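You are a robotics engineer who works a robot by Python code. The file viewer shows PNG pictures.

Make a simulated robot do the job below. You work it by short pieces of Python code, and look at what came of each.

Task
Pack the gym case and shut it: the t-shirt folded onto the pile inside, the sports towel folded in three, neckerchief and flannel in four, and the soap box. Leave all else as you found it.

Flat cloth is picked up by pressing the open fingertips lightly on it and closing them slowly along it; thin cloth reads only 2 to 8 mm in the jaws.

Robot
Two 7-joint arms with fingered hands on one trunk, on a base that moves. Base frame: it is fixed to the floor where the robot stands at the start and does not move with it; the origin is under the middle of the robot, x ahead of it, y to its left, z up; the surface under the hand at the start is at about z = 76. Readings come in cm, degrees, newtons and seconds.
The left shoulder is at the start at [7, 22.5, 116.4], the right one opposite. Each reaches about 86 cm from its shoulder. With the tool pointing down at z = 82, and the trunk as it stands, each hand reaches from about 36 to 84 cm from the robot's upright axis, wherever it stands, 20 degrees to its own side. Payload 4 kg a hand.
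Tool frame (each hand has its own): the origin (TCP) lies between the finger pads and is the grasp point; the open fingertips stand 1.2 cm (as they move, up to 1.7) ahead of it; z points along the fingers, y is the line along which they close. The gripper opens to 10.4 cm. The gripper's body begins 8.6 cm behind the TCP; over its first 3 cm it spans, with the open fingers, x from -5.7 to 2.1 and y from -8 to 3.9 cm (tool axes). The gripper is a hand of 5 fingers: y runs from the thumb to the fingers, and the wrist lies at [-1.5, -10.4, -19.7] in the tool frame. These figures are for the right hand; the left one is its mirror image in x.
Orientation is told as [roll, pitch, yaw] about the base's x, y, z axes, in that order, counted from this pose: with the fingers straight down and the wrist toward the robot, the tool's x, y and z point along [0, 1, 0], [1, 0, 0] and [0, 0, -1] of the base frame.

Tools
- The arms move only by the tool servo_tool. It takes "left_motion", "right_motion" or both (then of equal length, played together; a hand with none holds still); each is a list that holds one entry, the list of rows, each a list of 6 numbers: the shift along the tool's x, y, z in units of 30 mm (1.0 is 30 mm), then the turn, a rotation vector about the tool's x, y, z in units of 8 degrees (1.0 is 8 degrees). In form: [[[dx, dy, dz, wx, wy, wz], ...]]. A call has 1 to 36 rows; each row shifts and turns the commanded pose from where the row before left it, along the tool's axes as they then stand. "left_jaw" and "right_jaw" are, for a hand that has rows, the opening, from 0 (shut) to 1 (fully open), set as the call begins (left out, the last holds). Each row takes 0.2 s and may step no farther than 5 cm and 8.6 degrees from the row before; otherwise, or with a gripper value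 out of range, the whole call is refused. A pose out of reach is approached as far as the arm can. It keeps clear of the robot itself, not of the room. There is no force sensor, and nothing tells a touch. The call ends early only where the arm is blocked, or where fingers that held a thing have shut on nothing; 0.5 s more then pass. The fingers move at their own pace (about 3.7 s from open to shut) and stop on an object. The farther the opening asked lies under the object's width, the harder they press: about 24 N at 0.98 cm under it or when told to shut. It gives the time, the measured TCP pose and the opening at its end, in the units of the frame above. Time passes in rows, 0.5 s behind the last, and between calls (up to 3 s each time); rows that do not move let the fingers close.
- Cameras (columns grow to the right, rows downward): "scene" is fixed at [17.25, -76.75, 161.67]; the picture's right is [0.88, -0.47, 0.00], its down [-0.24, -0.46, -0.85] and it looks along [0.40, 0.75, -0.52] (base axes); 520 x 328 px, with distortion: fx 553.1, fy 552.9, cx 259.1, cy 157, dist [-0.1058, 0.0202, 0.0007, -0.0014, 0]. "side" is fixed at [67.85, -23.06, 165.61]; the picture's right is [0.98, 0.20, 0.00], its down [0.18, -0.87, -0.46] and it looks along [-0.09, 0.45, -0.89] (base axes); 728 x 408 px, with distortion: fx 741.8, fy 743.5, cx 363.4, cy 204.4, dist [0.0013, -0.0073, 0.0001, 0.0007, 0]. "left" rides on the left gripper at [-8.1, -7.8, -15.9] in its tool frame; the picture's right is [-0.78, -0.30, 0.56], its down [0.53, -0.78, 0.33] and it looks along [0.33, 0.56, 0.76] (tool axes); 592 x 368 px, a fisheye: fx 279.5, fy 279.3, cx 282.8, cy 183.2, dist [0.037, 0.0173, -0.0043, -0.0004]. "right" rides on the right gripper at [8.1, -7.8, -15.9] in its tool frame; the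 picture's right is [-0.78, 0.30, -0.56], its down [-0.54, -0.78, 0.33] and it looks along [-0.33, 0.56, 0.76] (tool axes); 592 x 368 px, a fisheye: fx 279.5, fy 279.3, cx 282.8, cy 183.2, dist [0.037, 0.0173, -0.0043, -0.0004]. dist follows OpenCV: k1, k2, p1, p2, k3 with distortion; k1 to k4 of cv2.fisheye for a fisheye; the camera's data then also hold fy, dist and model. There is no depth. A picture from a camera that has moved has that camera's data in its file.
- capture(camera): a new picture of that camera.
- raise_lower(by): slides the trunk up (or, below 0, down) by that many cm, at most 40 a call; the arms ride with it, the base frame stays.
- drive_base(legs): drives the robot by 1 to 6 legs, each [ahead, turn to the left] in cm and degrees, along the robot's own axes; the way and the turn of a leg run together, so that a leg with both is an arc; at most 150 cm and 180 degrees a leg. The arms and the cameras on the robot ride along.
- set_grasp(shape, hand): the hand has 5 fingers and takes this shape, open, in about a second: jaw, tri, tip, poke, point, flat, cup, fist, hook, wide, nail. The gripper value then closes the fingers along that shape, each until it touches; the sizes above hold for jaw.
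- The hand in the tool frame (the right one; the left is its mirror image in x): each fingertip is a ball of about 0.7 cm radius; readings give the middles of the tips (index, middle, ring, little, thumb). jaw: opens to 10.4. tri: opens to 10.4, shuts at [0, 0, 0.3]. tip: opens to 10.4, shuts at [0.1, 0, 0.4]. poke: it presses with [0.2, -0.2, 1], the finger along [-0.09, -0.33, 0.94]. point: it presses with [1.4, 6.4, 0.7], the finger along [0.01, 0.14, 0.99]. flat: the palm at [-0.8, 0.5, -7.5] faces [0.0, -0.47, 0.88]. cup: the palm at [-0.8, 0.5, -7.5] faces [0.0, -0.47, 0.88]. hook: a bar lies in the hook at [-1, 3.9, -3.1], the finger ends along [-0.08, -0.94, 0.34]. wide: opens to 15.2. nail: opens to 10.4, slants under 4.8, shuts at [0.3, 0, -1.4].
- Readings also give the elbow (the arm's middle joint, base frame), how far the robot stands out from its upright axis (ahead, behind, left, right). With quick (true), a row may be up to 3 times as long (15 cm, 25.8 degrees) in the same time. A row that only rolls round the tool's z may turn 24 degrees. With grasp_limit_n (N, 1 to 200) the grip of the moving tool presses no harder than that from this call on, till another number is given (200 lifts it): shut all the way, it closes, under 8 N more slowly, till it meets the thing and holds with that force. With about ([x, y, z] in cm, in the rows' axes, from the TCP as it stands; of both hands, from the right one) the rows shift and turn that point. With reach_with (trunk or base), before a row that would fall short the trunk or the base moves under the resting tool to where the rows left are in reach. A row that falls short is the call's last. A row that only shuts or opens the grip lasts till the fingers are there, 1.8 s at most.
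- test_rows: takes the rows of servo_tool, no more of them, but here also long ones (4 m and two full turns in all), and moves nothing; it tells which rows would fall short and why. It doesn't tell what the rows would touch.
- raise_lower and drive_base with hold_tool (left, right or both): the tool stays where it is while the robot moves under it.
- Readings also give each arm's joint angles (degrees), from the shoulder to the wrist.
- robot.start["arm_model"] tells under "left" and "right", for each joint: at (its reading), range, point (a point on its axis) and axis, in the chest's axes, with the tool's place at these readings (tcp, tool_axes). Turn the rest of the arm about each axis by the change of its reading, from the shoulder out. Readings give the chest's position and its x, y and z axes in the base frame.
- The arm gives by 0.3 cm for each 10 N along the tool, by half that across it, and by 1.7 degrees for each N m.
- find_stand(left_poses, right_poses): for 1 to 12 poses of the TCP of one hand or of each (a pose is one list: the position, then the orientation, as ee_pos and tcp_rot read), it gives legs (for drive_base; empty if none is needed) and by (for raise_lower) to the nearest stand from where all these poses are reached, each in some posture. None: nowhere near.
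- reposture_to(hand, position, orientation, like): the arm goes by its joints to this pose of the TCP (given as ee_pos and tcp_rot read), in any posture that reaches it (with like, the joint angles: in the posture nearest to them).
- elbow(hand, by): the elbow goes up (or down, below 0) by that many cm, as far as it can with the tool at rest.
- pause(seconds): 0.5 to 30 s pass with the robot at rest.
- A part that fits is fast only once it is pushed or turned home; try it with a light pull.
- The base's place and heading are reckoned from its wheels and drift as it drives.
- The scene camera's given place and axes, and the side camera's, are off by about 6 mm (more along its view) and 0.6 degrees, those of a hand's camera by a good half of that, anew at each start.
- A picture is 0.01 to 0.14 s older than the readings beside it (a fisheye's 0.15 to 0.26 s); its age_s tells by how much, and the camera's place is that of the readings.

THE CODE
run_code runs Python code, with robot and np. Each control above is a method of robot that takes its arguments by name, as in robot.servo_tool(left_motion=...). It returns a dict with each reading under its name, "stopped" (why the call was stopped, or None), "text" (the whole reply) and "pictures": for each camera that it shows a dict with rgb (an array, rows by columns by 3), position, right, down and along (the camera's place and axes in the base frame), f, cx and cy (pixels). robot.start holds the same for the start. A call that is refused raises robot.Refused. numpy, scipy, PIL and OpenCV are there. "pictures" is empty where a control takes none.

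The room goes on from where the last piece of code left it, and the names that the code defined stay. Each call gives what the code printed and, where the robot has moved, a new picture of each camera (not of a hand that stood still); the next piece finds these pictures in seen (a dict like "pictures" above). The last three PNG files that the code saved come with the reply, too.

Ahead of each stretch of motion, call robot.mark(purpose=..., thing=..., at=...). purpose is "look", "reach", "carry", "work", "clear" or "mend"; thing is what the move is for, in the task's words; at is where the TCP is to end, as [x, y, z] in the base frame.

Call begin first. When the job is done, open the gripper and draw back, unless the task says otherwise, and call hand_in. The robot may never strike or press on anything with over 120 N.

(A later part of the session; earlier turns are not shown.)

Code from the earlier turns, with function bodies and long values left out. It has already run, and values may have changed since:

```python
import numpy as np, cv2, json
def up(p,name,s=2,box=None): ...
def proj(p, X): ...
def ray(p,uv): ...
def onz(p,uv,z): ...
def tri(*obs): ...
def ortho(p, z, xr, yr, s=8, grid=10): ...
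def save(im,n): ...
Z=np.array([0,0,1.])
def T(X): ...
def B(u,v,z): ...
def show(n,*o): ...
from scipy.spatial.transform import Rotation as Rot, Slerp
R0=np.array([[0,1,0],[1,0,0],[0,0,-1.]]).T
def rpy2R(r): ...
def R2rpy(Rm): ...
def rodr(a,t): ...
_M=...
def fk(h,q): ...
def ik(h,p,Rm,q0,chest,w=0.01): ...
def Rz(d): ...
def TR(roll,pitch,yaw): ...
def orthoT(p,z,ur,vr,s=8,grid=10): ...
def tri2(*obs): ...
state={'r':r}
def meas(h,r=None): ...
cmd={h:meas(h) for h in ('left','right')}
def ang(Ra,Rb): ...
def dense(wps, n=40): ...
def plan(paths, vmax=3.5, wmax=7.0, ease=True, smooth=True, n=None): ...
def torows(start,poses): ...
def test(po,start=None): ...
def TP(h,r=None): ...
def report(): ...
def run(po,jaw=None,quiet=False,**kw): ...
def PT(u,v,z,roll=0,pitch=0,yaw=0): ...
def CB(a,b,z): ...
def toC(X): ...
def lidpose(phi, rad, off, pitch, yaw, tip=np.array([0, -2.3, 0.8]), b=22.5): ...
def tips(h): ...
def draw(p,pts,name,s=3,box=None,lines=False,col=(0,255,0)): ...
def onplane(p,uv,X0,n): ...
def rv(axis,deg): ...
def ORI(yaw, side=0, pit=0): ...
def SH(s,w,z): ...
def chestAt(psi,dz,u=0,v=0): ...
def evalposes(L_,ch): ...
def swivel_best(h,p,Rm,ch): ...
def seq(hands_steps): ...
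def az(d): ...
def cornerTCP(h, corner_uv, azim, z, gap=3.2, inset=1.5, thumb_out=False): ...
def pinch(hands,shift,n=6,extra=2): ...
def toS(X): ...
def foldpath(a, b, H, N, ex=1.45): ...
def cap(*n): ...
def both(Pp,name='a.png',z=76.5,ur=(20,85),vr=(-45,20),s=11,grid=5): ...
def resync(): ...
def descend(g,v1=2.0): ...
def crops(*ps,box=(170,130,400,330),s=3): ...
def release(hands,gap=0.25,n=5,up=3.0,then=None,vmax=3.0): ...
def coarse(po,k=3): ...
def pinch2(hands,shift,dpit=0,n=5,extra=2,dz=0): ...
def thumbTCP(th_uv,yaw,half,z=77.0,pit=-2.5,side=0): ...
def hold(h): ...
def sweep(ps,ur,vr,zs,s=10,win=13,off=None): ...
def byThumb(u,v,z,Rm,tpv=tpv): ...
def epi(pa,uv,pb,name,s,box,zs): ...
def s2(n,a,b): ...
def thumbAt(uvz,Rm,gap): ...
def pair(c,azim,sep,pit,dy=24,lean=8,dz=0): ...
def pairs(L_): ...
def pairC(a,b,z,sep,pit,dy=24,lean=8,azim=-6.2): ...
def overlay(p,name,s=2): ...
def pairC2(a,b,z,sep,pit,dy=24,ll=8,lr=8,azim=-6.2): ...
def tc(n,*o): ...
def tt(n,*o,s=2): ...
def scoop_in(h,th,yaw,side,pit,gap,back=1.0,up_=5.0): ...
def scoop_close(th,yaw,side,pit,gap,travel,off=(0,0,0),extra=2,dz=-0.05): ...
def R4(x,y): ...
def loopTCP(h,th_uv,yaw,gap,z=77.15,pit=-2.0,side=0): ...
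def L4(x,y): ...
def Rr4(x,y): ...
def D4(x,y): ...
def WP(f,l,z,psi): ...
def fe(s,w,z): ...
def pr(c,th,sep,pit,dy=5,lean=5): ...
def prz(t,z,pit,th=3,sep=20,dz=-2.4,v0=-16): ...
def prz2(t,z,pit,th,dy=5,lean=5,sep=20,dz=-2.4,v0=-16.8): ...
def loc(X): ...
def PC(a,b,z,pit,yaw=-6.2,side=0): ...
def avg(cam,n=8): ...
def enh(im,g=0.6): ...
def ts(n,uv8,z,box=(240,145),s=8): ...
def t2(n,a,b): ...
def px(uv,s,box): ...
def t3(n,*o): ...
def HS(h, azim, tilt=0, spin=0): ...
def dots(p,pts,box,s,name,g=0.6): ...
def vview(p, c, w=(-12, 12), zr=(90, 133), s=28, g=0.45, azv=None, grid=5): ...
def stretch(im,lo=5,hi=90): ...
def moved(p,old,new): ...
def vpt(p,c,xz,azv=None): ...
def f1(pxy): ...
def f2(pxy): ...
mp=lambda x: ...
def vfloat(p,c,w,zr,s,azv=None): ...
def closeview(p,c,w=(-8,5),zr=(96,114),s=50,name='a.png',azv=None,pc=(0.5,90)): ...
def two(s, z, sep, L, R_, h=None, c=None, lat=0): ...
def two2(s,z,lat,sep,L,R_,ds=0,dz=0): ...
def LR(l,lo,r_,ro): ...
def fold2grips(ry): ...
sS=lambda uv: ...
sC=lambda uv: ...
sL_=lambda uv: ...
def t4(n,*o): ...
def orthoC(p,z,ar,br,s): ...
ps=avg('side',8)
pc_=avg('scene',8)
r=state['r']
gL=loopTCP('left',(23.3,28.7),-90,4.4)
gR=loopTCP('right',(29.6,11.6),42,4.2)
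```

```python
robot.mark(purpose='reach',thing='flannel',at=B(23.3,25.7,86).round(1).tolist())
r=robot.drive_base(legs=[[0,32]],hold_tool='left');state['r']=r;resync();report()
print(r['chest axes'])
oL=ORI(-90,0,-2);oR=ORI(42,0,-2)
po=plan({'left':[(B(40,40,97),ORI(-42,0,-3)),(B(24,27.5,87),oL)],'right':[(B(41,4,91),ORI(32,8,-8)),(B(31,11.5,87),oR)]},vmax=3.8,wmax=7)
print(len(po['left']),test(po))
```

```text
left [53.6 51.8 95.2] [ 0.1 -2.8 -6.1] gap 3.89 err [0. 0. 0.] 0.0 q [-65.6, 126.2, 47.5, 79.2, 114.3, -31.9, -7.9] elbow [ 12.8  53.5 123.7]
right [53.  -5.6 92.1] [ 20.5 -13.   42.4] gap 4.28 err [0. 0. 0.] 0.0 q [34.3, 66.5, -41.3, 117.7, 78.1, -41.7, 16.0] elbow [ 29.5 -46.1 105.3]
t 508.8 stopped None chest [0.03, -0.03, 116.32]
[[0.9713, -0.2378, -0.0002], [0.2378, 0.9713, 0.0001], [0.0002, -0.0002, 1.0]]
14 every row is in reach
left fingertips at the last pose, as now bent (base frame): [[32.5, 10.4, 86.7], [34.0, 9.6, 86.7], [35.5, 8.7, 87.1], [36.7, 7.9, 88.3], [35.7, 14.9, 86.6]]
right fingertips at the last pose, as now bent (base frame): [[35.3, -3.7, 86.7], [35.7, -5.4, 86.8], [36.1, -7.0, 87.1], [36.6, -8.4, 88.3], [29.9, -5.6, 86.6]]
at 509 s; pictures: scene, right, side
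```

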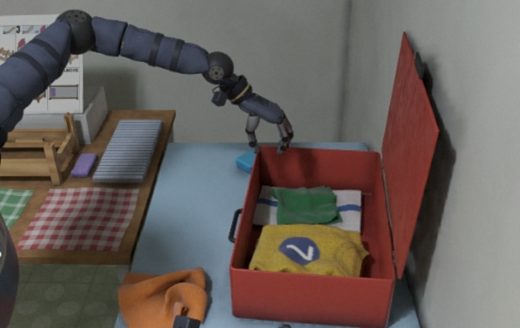

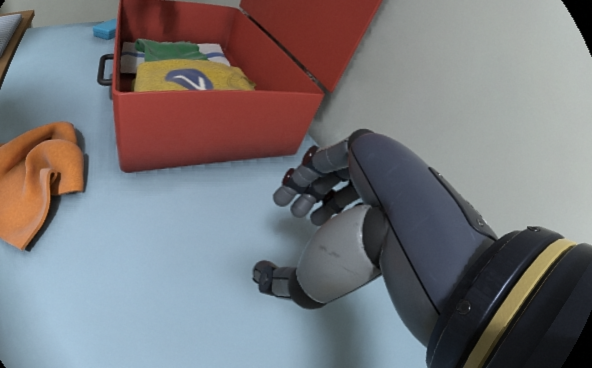

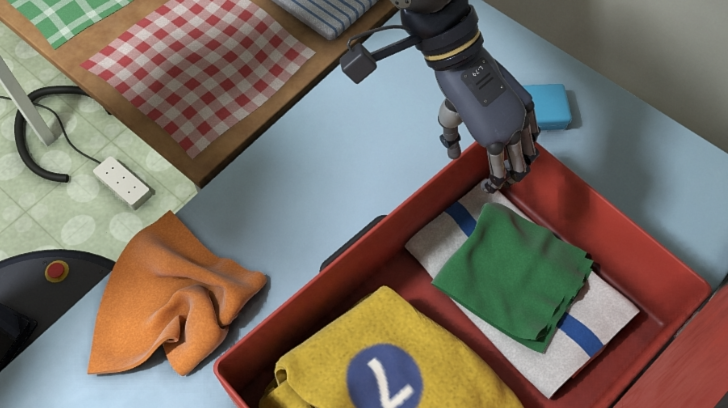

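```python
pr0=avg('right',4)
robot.mark(purpose='reach',thing='flannel',at=B(24,27.5,87).round(1).tolist())
run(po,{'left':4.4/10.4})
P={k:avg(k,4) for k in ('left','right','side')}
up(P['left'],'a.png',2);up(P['right'],'b.png',2)
both(P,'c.png',z=76.6,ur=(14,44),vr=(2,38),s=18)
```

```text
left [24.  27.5 87. ] [  0.   -2.  -89.9] gap 4.24 err [-0.04 -0.01  0.02] 0.1 q [-55.0, 114.5, 26.8, 130.5, 126.9, -38.0, -77.8] elbow [  5.6  55.6 123.1]
right [30.9 11.5 87. ] [-0.1 -2.1 41.8] gap 4.28 err [-0.07  0.02  0.03] 0.2 q [39.8, 17.4, -75.1, 137.1, 12.2, -104.7, 60.3] elbow [ 35.  -22.1  92. ]
t 512.2 stopped None chest [0.01, 0.01, 116.29]
at 512 s; pictures: scene, right, left, side, a.png, b.png, c.png
```

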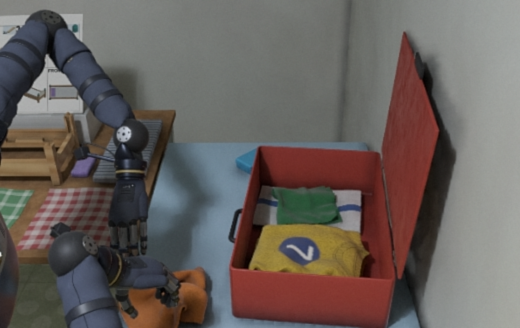

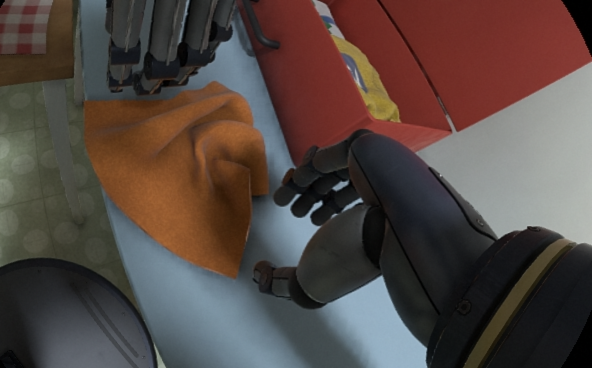

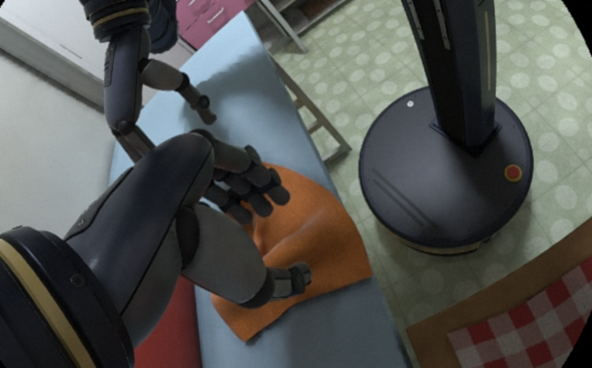

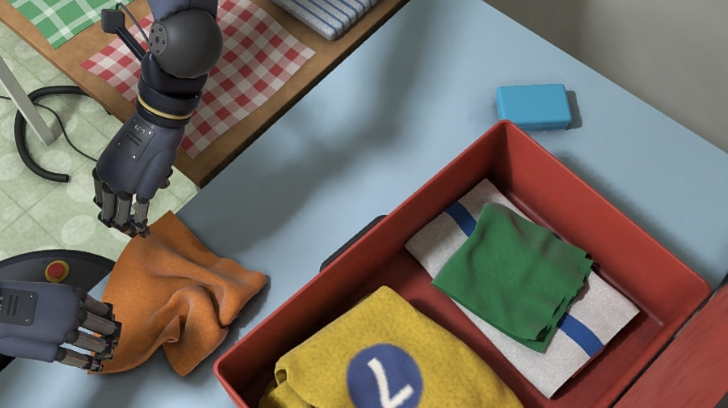

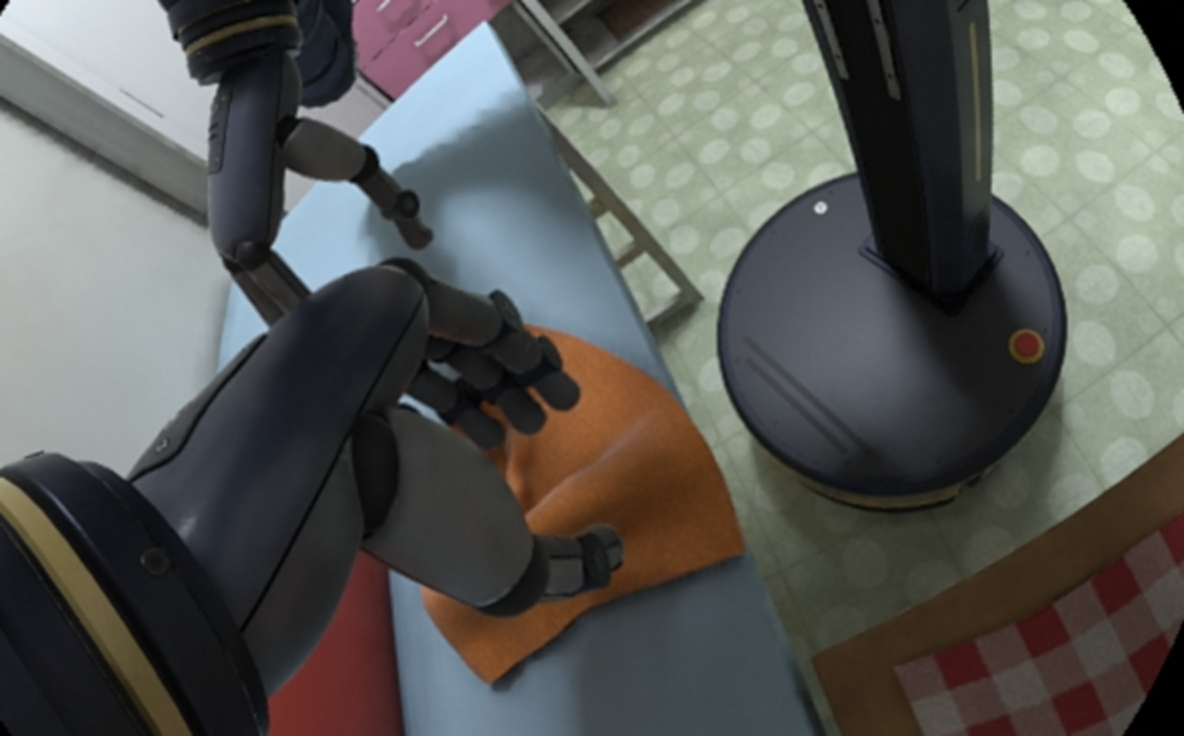

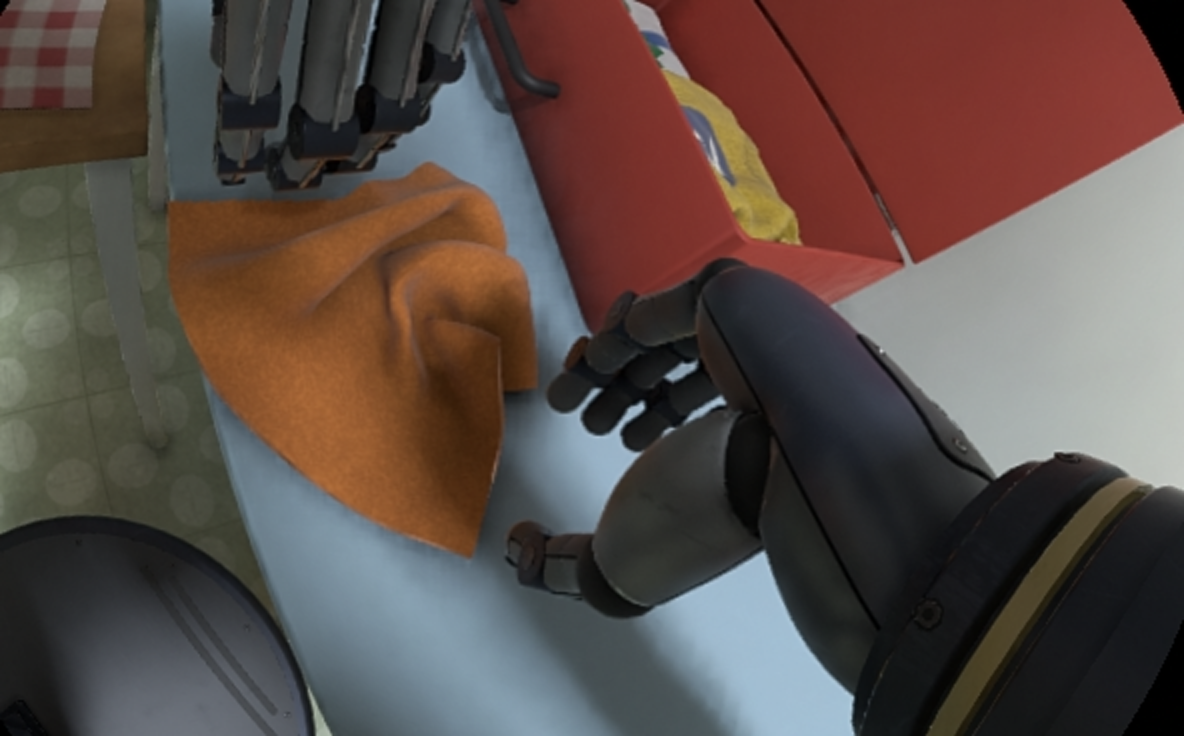

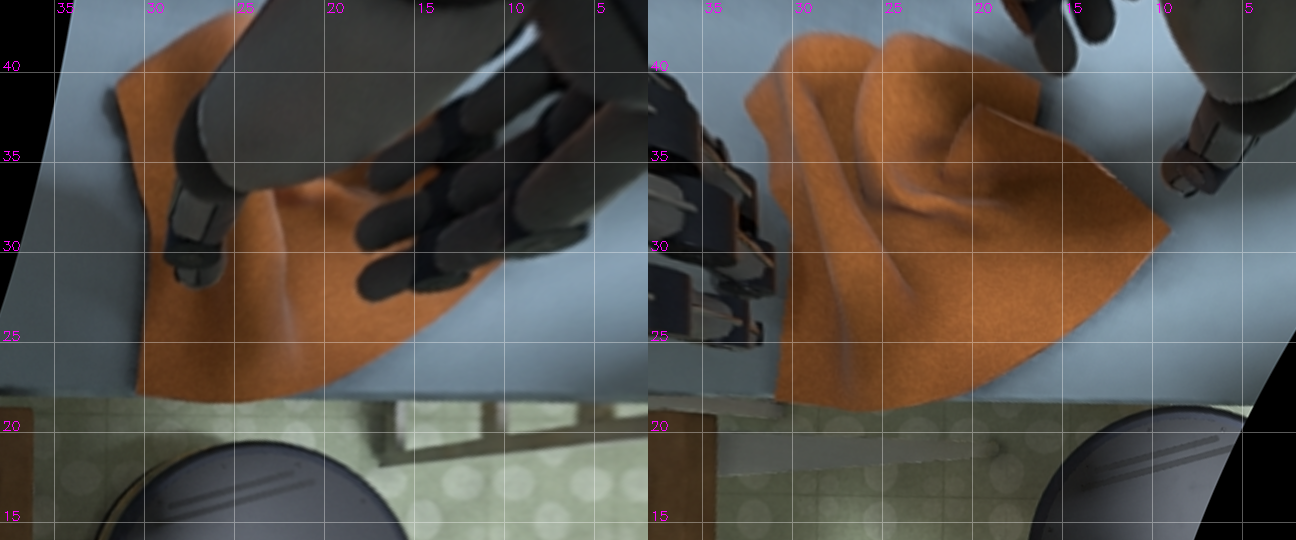

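```python
L,R_=P['left'],P['right']
tt('P2 L+R',(L,(746,551)),(R_,(167,202)))
tt('P2 L+R+S',(L,(746,551)),(R_,(167,202)),(P['side'],(341,420)))
tt('P1 R+R0',(R_,(472,557)),(pr0,(52,502)))
tt('P1 R+S',(R_,(472,557)),(ps,(175,747)))
tt('curl R+S',(R_,(499,337)),(ps,(356,679)))
tt('P3 R+S',(R_,(537,388)),(ps,(367,750)))
tt('P4 L+S',(L,(491,683)),(ps,(533,556)))
up(pr0,'a.png',6,(0,110,130,265))
up(R_,'b.png',5,(70,70,290,290))
```

```text
P2 L+R [21.9 30.6 77.1] [0.14, 0.14]
P2 L+R+S [21.7 30.4 77.5] [0.38, 0.14, 0.31]
P1 R+R0 [31.2  9.  76.9] [0.01, 0.01]
P1 R+S [30.6  9.  78.3] [0.14, 0.14]
curl R+S [36.1 18.7 79.6] [0.1, 0.1]
P3 R+S [39.  16.1 77.2] [0.1, 0.1]
P4 L+S [38.  31.7 77.7] [0.14, 0.14]
at 512 s; pictures: a.png, b.png
```

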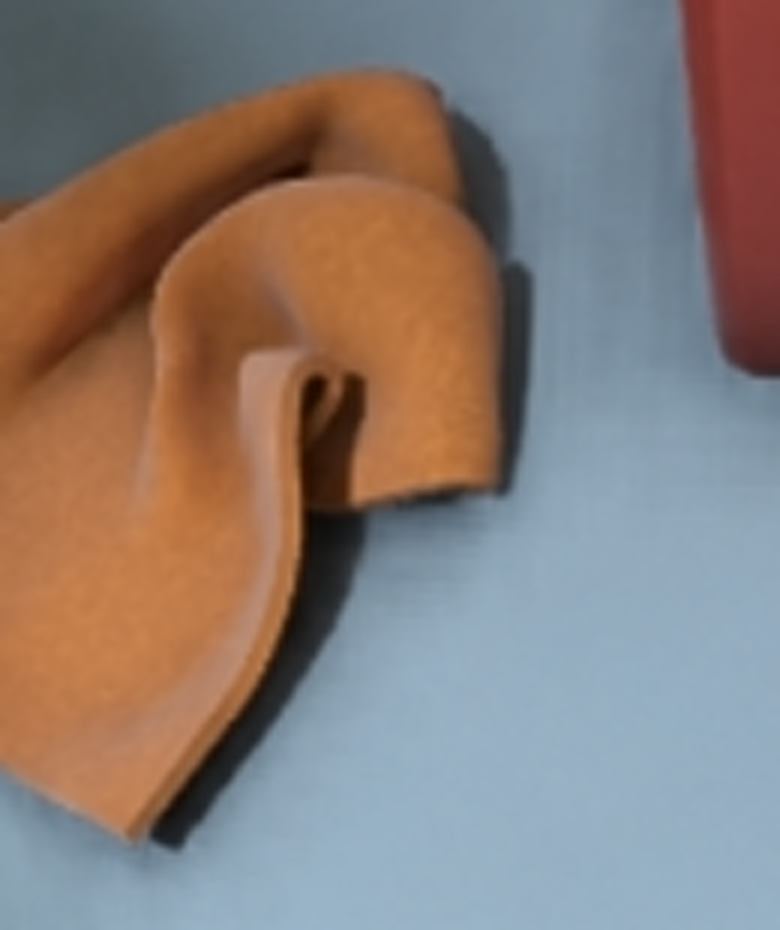

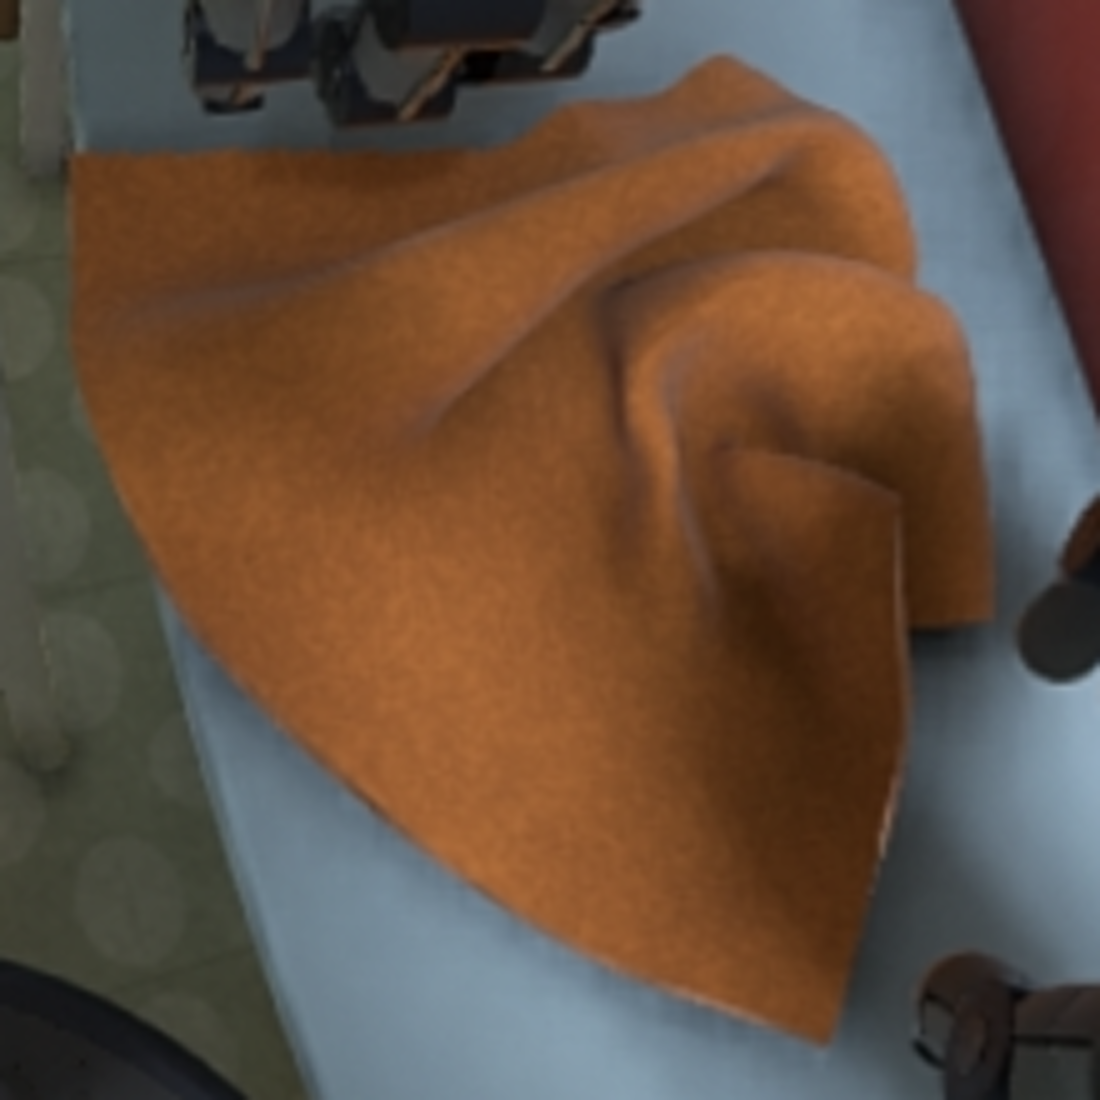

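```python
gL=loopTCP('left',(24.3,29.1),-90,4.24,z=77.15); gR=loopTCP('right',(30.25,11.5),51,4.28,z=77.15)
g={'left':gL,'right':gR}
po=descend(g); print(len(po['left']),test(po))
robot.mark(purpose='reach',thing='flannel',at=gL[0].round(1).tolist())
run(po)
P={k:avg(k,3) for k in ('left','right')}
up(P['left'],'a.png',4,(170,100,430,340));up(P['right'],'b.png',4,(100,90,380,340))
for h in g: print(h,[T(t).tolist() for t in tips(h)])
```

```text
9 left hand would fall short: row 6, 8 (row 6: joint 1, 5 at its end (1 is at the shoulder); short by 0.6 cm and 0.0 degrees; another posture of the arm reaches the last pose; with reach_with the robot looks for a place from which the rows are in reach)
left fingertips at the last pose, as now bent (base frame): [[32.0, 8.9, 76.9], [33.5, 8.1, 76.9], [35.0, 7.2, 77.3], [36.2, 6.3, 78.5], [35.4, 13.8, 76.7]]
right fingertips at the last pose, as now bent (base frame): [[37.1, -1.9, 76.9], [37.8, -3.5, 77.0], [38.5, -5.0, 77.3], [39.2, -6.3, 78.5], [32.1, -4.6, 76.8]]
left [24.3 26.2 78.7] [ -0.1  -2.  -89.8] gap 4.25 err [-0.02  0.02  1.53] 0.2 q [-66.7, 135.0, 16.1, 123.5, 163.5, -16.3, -116.5] elbow [ 16.6  51.6 124. ]
right [32.1 13.7 78.1] [-0.3 -1.9 50.8] gap 4.3 err [-0.02 -0.05  0.94] 0.4 q [36.2, 22.4, -81.1, 124.3, 8.8, -81.4, 54.0] elbow [ 33.6 -25.3  91.3]
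t 513.9 stopped None chest [-0.0, 0.01, 116.4]
left [[23.6, 23.3, 78.4], [25.3, 23.3, 78.5], [27.2, 23.2, 78.8], [28.6, 23.1, 80.0], [24.3, 29.2, 78.3]]
right [[33.4, 16.3, 77.9], [34.7, 15.2, 77.9], [36.2, 14.2, 78.3], [37.4, 13.4, 79.5], [30.3, 11.5, 77.7]]
at 514 s; pictures: scene, right, left, side, a.png, b.png
```

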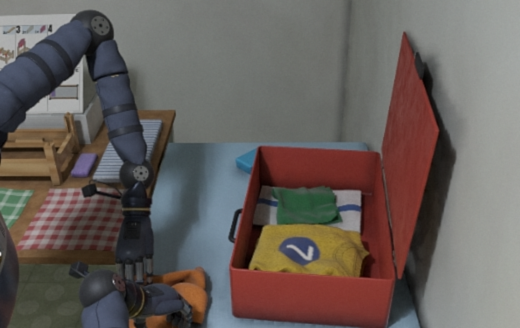

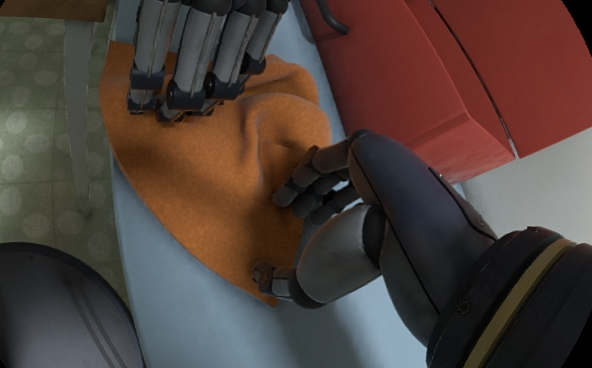

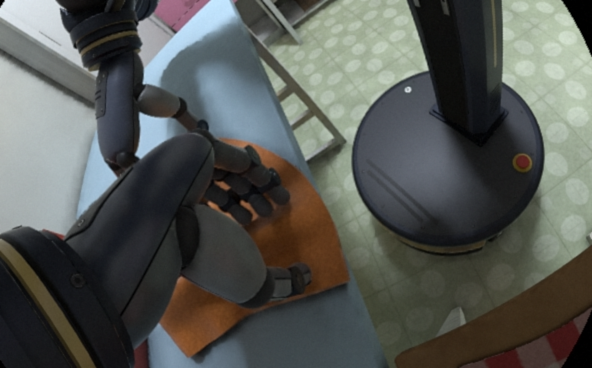

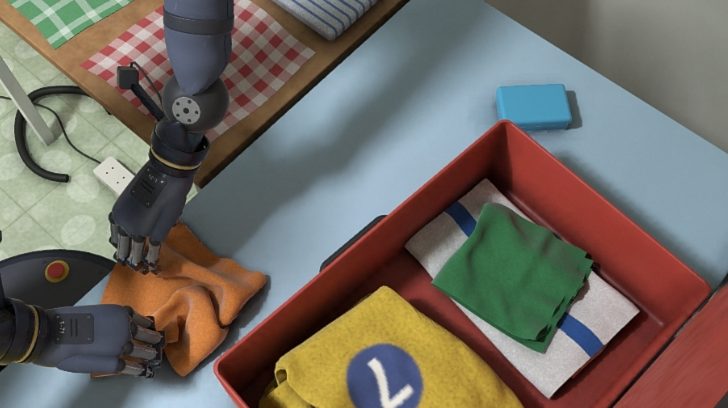

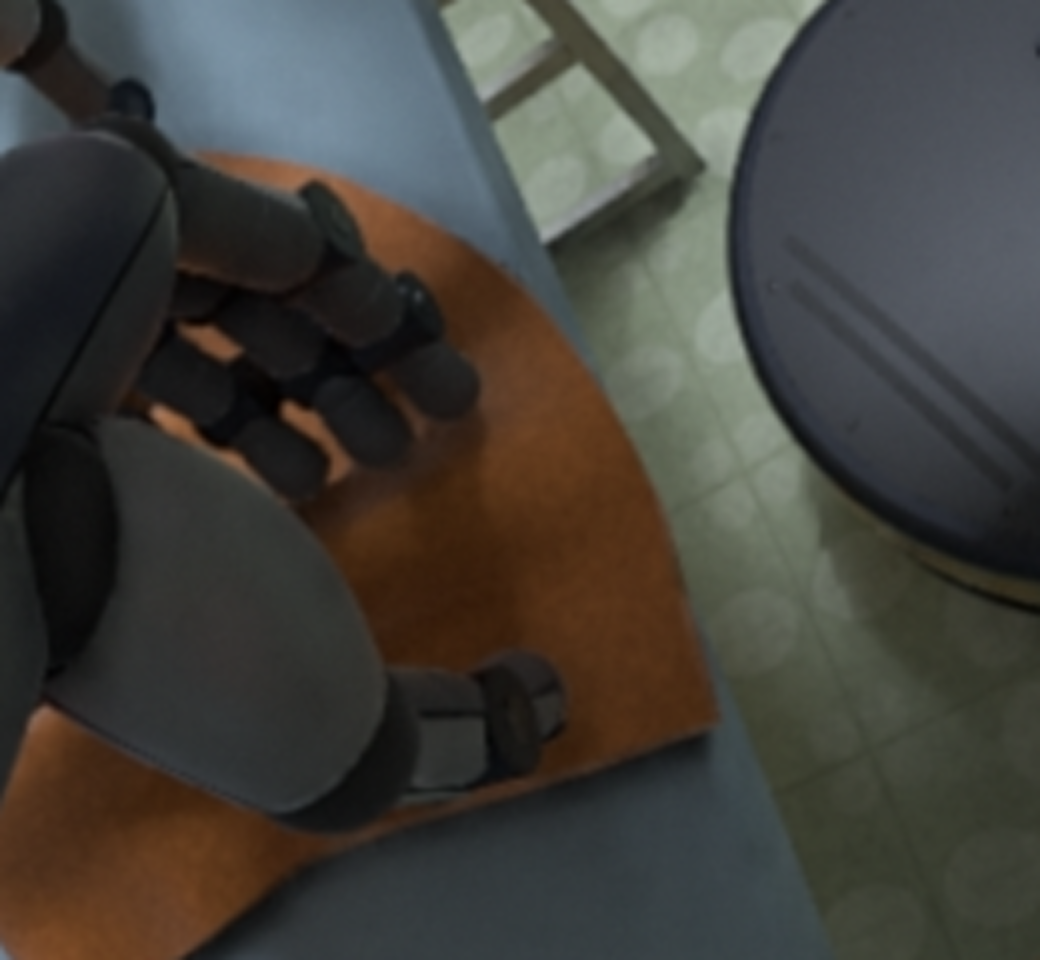

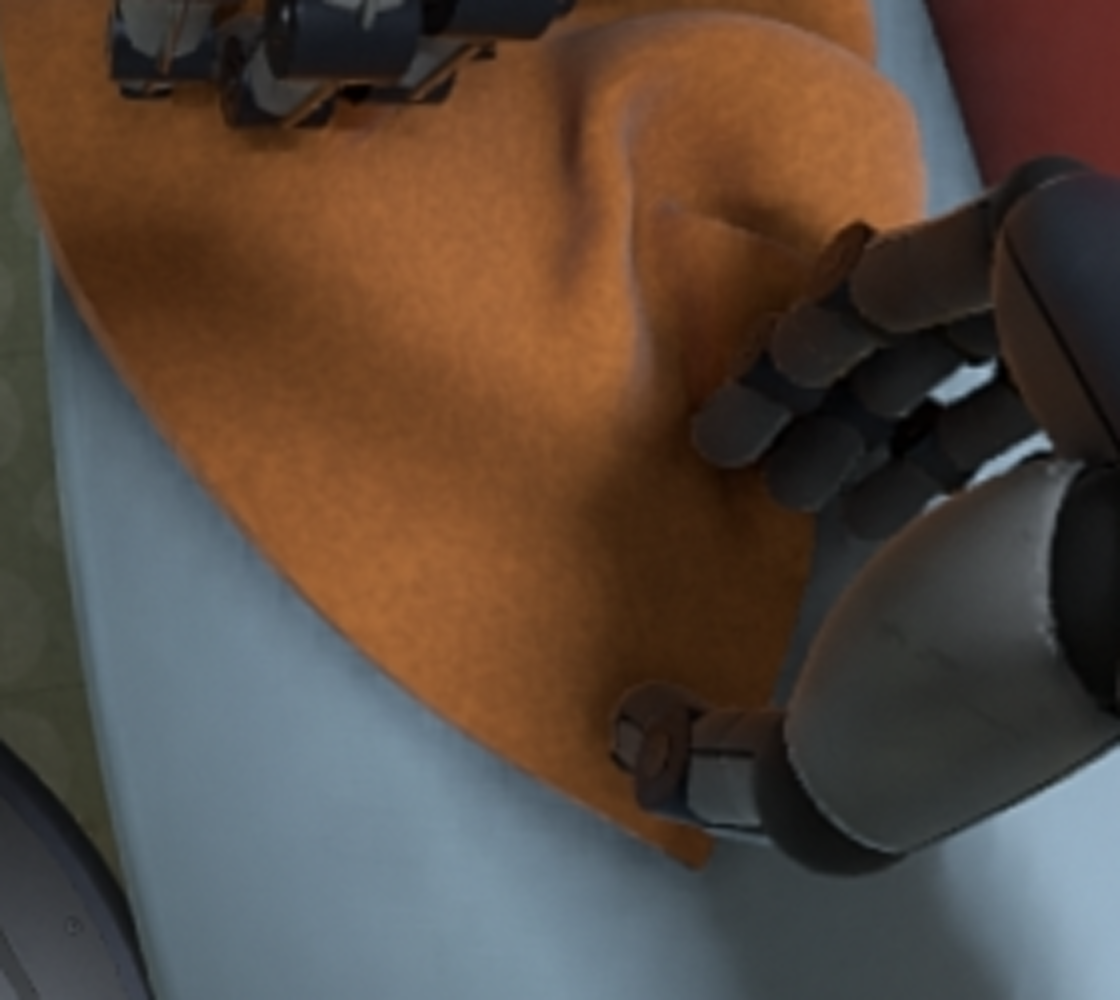

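```python
print(_M['left']['rng'].tolist())
r=state['r'];ch=(np.array(r['chest position']),np.array(r['chest axes']).T)
def selfmotion(h,sgn,n=60,step=4):
    q=np.array(r[h+'_joint angles'],float);prev=None;out=[]
    p0,R0_,_=fk(h,q)
    def f(q):
        a,b,_=fk(h,q);return np.r_[a-p0,Rot.from_matrix(b@R0_.T).as_rotvec()*20]
    for i in range(n):
        J=np.array([(f(q+np.eye(7)[k]*0.01)-f(q))/0.01 for k in range(7)]).T
        nv=np.linalg.svd(J)[2][-1]
        if prev is None:
            dz=(fk(h,q+nv)[2][3][2]-fk(h,q)[2][3][2]); nv*=sgn*np.sign(dz)
        elif nv@prev<0: nv=-nv
        prev=nv;q=q+nv*step
        for _ in range(2): q=q-np.linalg.pinv(J)@f(q)
        out.append((q.round().astype(int).tolist(),T(ch[1]@fk(h,q)[2][3]+ch[0])))
    return out
for o in selfmotion('left',-1,70,5)[::4]: print(*o)
```

```text
[[-66.0, 170.0], [-23.0, 147.0], [-147.0, 147.0], [2.0, 144.0], [-164.0, 164.0], [-115.0, 115.0], [-172.0, 172.0]]
[-67, 134, 17, 124, 160, -17, -113] [ 16.2  51.9 123.8]
[-69, 130, 21, 124, 146, -19, -101] [ 14.7  52.9 122.5]
[-72, 126, 27, 124, 132, -22, -89] [ 12.8  54.1 120.7]
[-78, 120, 35, 124, 121, -28, -79] [ 10.4  55.1 118.4]
[-88, 115, 47, 124, 112, -34, -73] [  8.1  55.8 115.7]
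[-99, 112, 61, 124, 107, -39, -70] [  6.2  56.  113.3]
[-111, 110, 76, 124, 103, -44, -68] [  4.7  56.  111.2]
[-124, 110, 90, 124, 100, -49, -67] [  3.3  55.7 109.2]
[-136, 110, 105, 124, 97, -53, -66] [  2.1  55.3 107.2]
[-149, 112, 119, 124, 94, -58, -65] [  0.8  54.6 104.9]
[-160, 116, 133, 124, 91, -64, -65] [ -0.5  53.4 102.2]
[-171, 121, 147, 124, 88, -72, -65] [-2.  51.4 98.8]
[-178, 130, 159, 123, 83, -82, -66] [-3.2 48.2 94.7]
[-182, 141, 169, 123, 77, -94, -68] [-3.8 43.7 90.6]
[-184, 152, 177, 123, 71, -106, -72] [-3.4 38.2 87.1]
[-184, 164, 184, 123, 63, -117, -77] [-1.9 32.4 84.7]
[-183, 175, 190, 123, 54, -127, -84] [ 0.3 26.9 83.5]
[-181, 184, 196, 123, 43, -135, -93] [ 2.9 22.1 83.4]
at 514 s; pictures: none, as the robot has not moved
```

```python
qc=np.array(r['left_joint angles'],float)
def swing(q0,q1):
    o=[]
    for s in np.linspace(0,1,9):
        p,Rm,pts=fk('left',q0+(q1-q0)*s);p=ch[1]@p+ch[0];Rm=ch[1]@Rm
        low=min((p+Rm@np.array(t))[2] for t in r['left_fingertips'])
        o.append(T(p).tolist()+[round(float(low),1)])
    return o
for zt in (82,85):
    for seed in ([12,62,-41,124,88,-66,-66],[0,75,-25,128,100,-50,-68],[-10,80,-15,128,100,-50,-68]):
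        q1,e,pts=ik('left',B(24.3,26.6,zt),gL[1],np.array(seed,float),ch)
        print(zt,q1.round(),round(e,2),T(pts[3]));print('  ',swing(qc,q1))
q0,e,_=ik('left',B(24.3,27,84),gL[1],np.array([-58,120,23,128,135,-32,-86.]),ch);print(q0.round(),e)
q1,e,pts=ik('left',B(24.3,26.6,82),gL[1],np.array([12,62,-41,124,88,-66,-66.]),ch);print(swing(q0,q1))
```

```text
82 [ 17.  64. -38. 127.  93. -70. -63.] 0.0 [ -1.1  53.3 102.1]
   [[24.2, 26.2, 78.7, 78.3], [23.7, 30.7, 81.1, 80.7], [22.5, 33.5, 82.7, 82.4], [21.0, 34.8, 83.5, 83.1], [19.9, 34.8, 83.6, 83.0], [19.6, 33.6, 83.0, 82.5], [20.2, 31.6, 82.4, 81.8], [21.8, 29.2, 81.9, 81.4], [24.3, 26.6, 82.0, 81.6]]
82 [ 15.  63. -35. 127.  93. -72. -63.] 0.0 [ -1.3  53.  101.4]
   [[24.2, 26.2, 78.7, 78.3], [23.7, 30.5, 81.1, 80.7], [22.4, 33.3, 82.8, 82.4], [21.0, 34.6, 83.6, 83.1], [19.9, 34.6, 83.6, 83.0], [19.5, 33.4, 83.1, 82.5], [20.2, 31.5, 82.4, 81.8], [21.8, 29.2, 81.9, 81.4], [24.3, 26.6, 82.0, 81.6]]
82 [ 12.  61. -31. 127.  91. -75. -63.] 0.0 [ -1.6  52.2 100.2]
   [[24.2, 26.2, 78.7, 78.3], [23.7, 30.3, 81.1, 80.7], [22.4, 32.9, 82.8, 82.4], [20.9, 34.2, 83.6, 83.1], [19.8, 34.2, 83.6, 83.0], [19.4, 33.1, 83.1, 82.5], [20.0, 31.4, 82.4, 81.8], [21.7, 29.1, 81.9, 81.3], [24.3, 26.6, 82.0, 81.6]]
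85 [ 19.  66. -36. 129.  96. -72. -60.] 0.0 [ -0.8  53.8 103.1]
   [[24.2, 26.2, 78.7, 78.3], [23.8, 30.3, 81.4, 81.0], [22.6, 32.9, 83.4, 83.0], [21.3, 34.0, 84.6, 84.2], [20.3, 33.9, 85.1, 84.5], [20.0, 32.7, 85.0, 84.4], [20.5, 31.0, 84.7, 84.1], [22.0, 28.8, 84.6, 84.1], [24.3, 26.6, 85.0, 84.6]]
85 [ 18.  65. -33. 129.  96. -74. -60.] 0.0 [ -0.9  53.5 102.5]
   [[24.2, 26.2, 78.7, 78.3], [23.8, 30.2, 81.4, 81.0], [22.6, 32.7, 83.5, 83.0], [21.2, 33.8, 84.7, 84.1], [20.2, 33.6, 85.1, 84.5], [19.9, 32.6, 85.0, 84.4], [20.5, 30.9, 84.7, 84.1], [22.0, 28.8, 84.6, 84.0], [24.3, 26.6, 85.0, 84.6]]
85 [ 15.  62. -29. 129.  95. -77. -59.] 0.0 [ -1.2  52.8 101.2]
   [[24.2, 26.2, 78.7, 78.3], [23.7, 29.9, 81.4, 81.0], [22.5, 32.3, 83.5, 83.0], [21.1, 33.4, 84.7, 84.2], [20.1, 33.3, 85.1, 84.5], [19.8, 32.3, 85.0, 84.4], [20.3, 30.7, 84.7, 84.1], [21.9, 28.7, 84.6, 84.0], [24.3, 26.6, 85.0, 84.6]]
[-59. 122.  23. 128. 133. -29. -86.] 2.2891619750660125e-05
[[24.3, 27.0, 84.0, 83.6], [23.5, 31.2, 84.7, 84.2], [22.4, 33.9, 84.9, 84.4], [21.4, 35.1, 84.7, 84.2], [20.8, 35.1, 84.1, 83.7], [20.8, 33.9, 83.2, 82.9], [21.4, 32.0, 82.5, 82.1], [22.6, 29.4, 82.0, 81.6], [24.3, 26.6, 82.0, 81.6]]
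at 514 s; pictures: none, as the robot has not moved
```

```python
resync()
robot.mark(purpose='mend',thing='flannel',at=B(24.3,26.4,81.5).round(1).tolist())
po=plan({'left':[(B(24.3,26.4,82.5),gL[1])]},vmax=2.0)
print(test(po)[:200])
run(po,quiet=True)
def R2rpy(Rm): return Rot.from_matrix(Rm@R0.T).as_euler('xyz',degrees=True)
print(R2rpy(meas('left')[1]),state['r']['left_tcp_rot'])
```

```text
every row is in reach
left fingertips at the last pose, as now bent (base frame): [[32.1, 9.1, 82.2], [33.6, 8.3, 82.2], [35.0, 7.4, 82.6], [36.3, 6.5, 83.8], [35.5, 14.0, 82.1]]
[   0.    -2.  -119.3] [0.0, -2.0, -119.3]
at 515 s; pictures: scene, left, side
```

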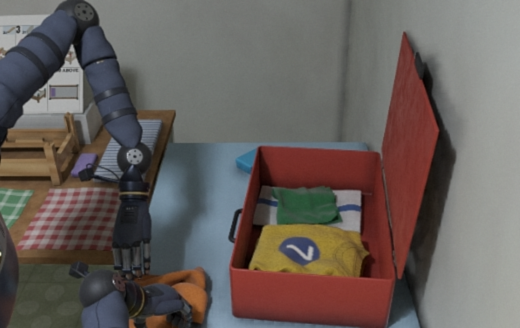

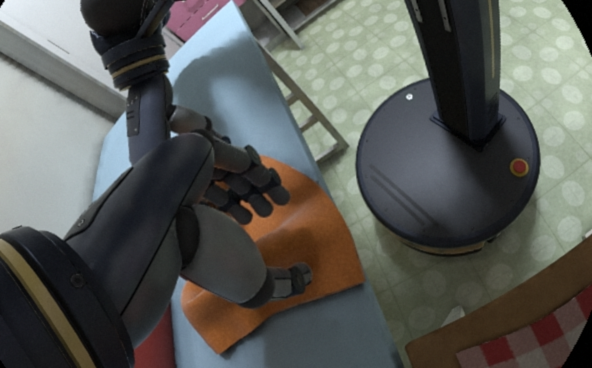

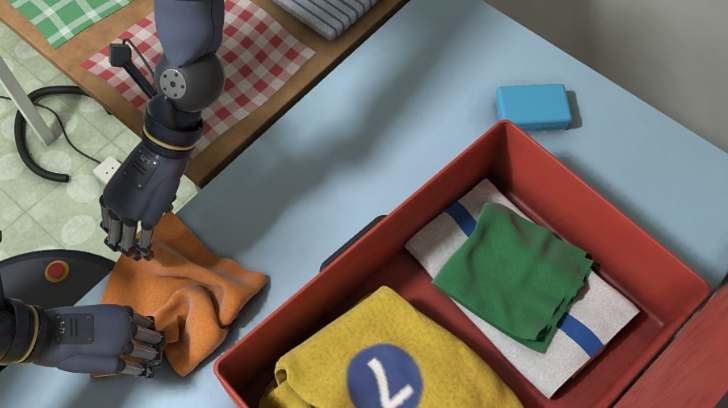

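```python
try:
    r=robot.reposture_to(hand='left',position=B(24.3,26.4,82).tolist(),orientation=R2rpy(gL[1]).tolist(),like=[17,64,-38,127,93,-70,-63]);state['r']=r
    cmd['left']=meas('left');report()
    po=seq([({'left':[(gL[0]+Z*0.9,gL[1])],'right':[cmd['right']]},dict(vmax=2.0)),({'left':[gL],'right':[gR]},dict(vmax=0.35,ease=False))])
    print(len(po['left']),test(po)[:300])
except robot.Refused as e: print('refused',e)
```

```text
left [24.3 26.3 82. ] [  0.   -2.2 -89.9] gap 4.25 err [0. 0. 0.] 0.0 q [16.2, 63.7, -36.9, 126.8, 92.8, -70.6, -62.1] elbow [ -1.   53.2 101.8]
right [32.1 13.8 78. ] [-0.2 -1.9 50.8] gap 4.3 err [ 0.04  0.02 -0.04] 0.1 q [36.2, 22.3, -81.1, 124.2, 8.8, -81.3, 54.0] elbow [ 33.6 -25.3  91.3]
t 518.0 stopped None chest [0.04, 0.0, 116.37]
6 every row is in reach
left fingertips at the last pose, as now bent (base frame): [[32.0, 9.0, 76.8], [33.5, 8.1, 76.8], [35.0, 7.2, 77.2], [36.2, 6.4, 78.4], [35.4, 13.8, 76.7]]
right fingertips at the last pose, as now bent (base frame): [[37.2, -1.8, 76.8], [37.8, -3.4, 76.9], [38.5, -4.9, 77.2],
at 518 s; pictures: scene, left, side
```

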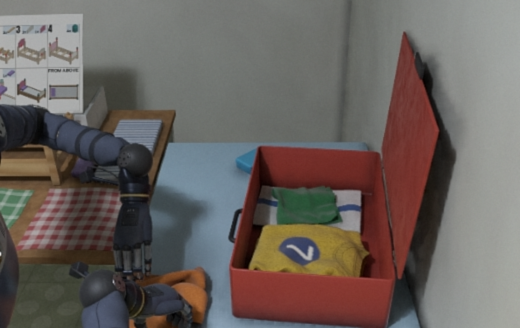

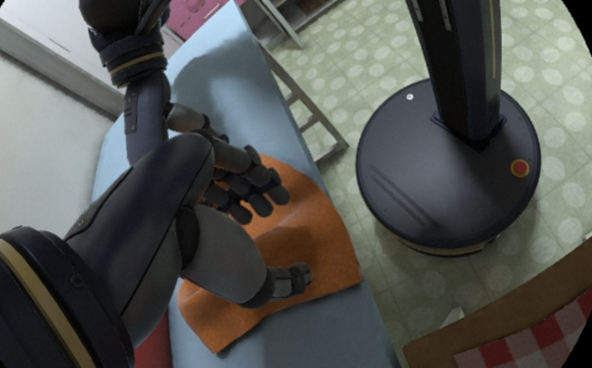

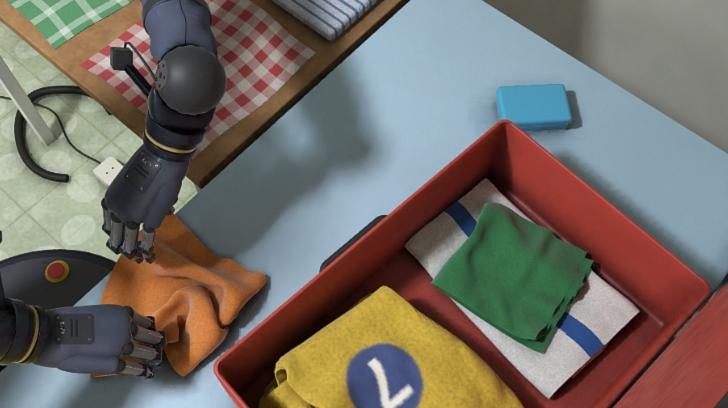

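```python
robot.mark(purpose='reach',thing='flannel',at=gL[0].round(1).tolist())
run(po)
P0={k:cap(k)[k] for k in ('left','right')}
pinch2(['left','right'],{'left':-1.4,'right':0.0},0,n=7)
print(hold('left'),hold('right'))
robot.mark(purpose='carry',thing='flannel',at=(cmd['left'][0]+Z*4).round(1).tolist())
po=plan({h:[(cmd[h][0]+Z*4,cmd[h][1])] for h in ('left','right')},vmax=1.3)
run(po);print(hold('left'),hold('right'))
P={k:avg(k,3) for k in ('left','right')}
up(P['left'],'a.png',4,(170,100,430,340));up(P['right'],'b.png',4,(100,50,380,340))
```

```text
left [24.3 26.2 77.4] [  0.2  -1.5 -89.9] gap 4.37 err [0.01 0.01 0.3 ] 0.5 q [13.2, 60.7, -40.1, 122.2, 87.7, -67.7, -66.1] elbow [ -1.2  52.1 100. ]
right [32.1 13.8 77.5] [ 0.1 -2.4 51.3] gap 4.03 err [-0.02  0.02  0.37] 0.5 q [35.6, 22.9, -81.3, 123.5, 8.2, -79.3, 53.7] elbow [ 33.3 -25.7  91.2]
t 519.6 stopped None chest [-0.09, -0.01, 116.4]
left [24.3 24.8 77.5] [  0.3  -1.5 -89.9] gap 0.1 err [-0.04 -0.    0.33] 0.6 q [13.7, 59.0, -41.1, 123.5, 85.3, -67.9, -63.4] elbow [-0.9 51.7 99.2]
right [32.1 13.9 77.5] [ 0.1 -2.6 51.3] gap 0.08 err [-0.03  0.09  0.38] 0.7 q [35.6, 22.8, -81.4, 123.5, 8.1, -79.2, 53.7] elbow [ 33.3 -25.7  91.2]
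t 521.8 stopped None chest [-0.11, -0.01, 116.38]
left [[-0.63, 0.22, 0.42], [1.09, 0.04, 0.41], [2.83, 0.24, 0.08], [4.37, 0.2, -1.22], [0.15, -2.19, 0.31]]
right [[0.62, 0.24, 0.25], [-1.12, 0.31, 0.38], [-2.83, -0.01, 0.02], [-4.32, 0.2, -1.15], [0.1, -1.51, 0.33]]
[2.54, 2.42] [1.83, 2.19]
left [24.3 24.8 81.1] [  0.1  -1.7 -89.9] gap 0.0 err [-0.03  0.07 -0.04] 0.3 q [16.3, 61.1, -38.8, 127.5, 88.9, -70.5, -59.6] elbow [ -0.5  52.5 100.5]
right [32.1 13.8 81.1] [ 0.1 -2.3 51.2] gap 0.0 err [ 0.04  0.05 -0.02] 0.4 q [37.9, 21.5, -78.5, 127.7, 12.0, -85.4, 52.9] elbow [ 34.4 -24.6  91.8]
t 523.1 stopped None chest [0.02, 0.01, 116.37]
[1.74, 1.92] [1.47, 1.86]
at 524 s; pictures: scene, right, left, side, a.png, b.png
```

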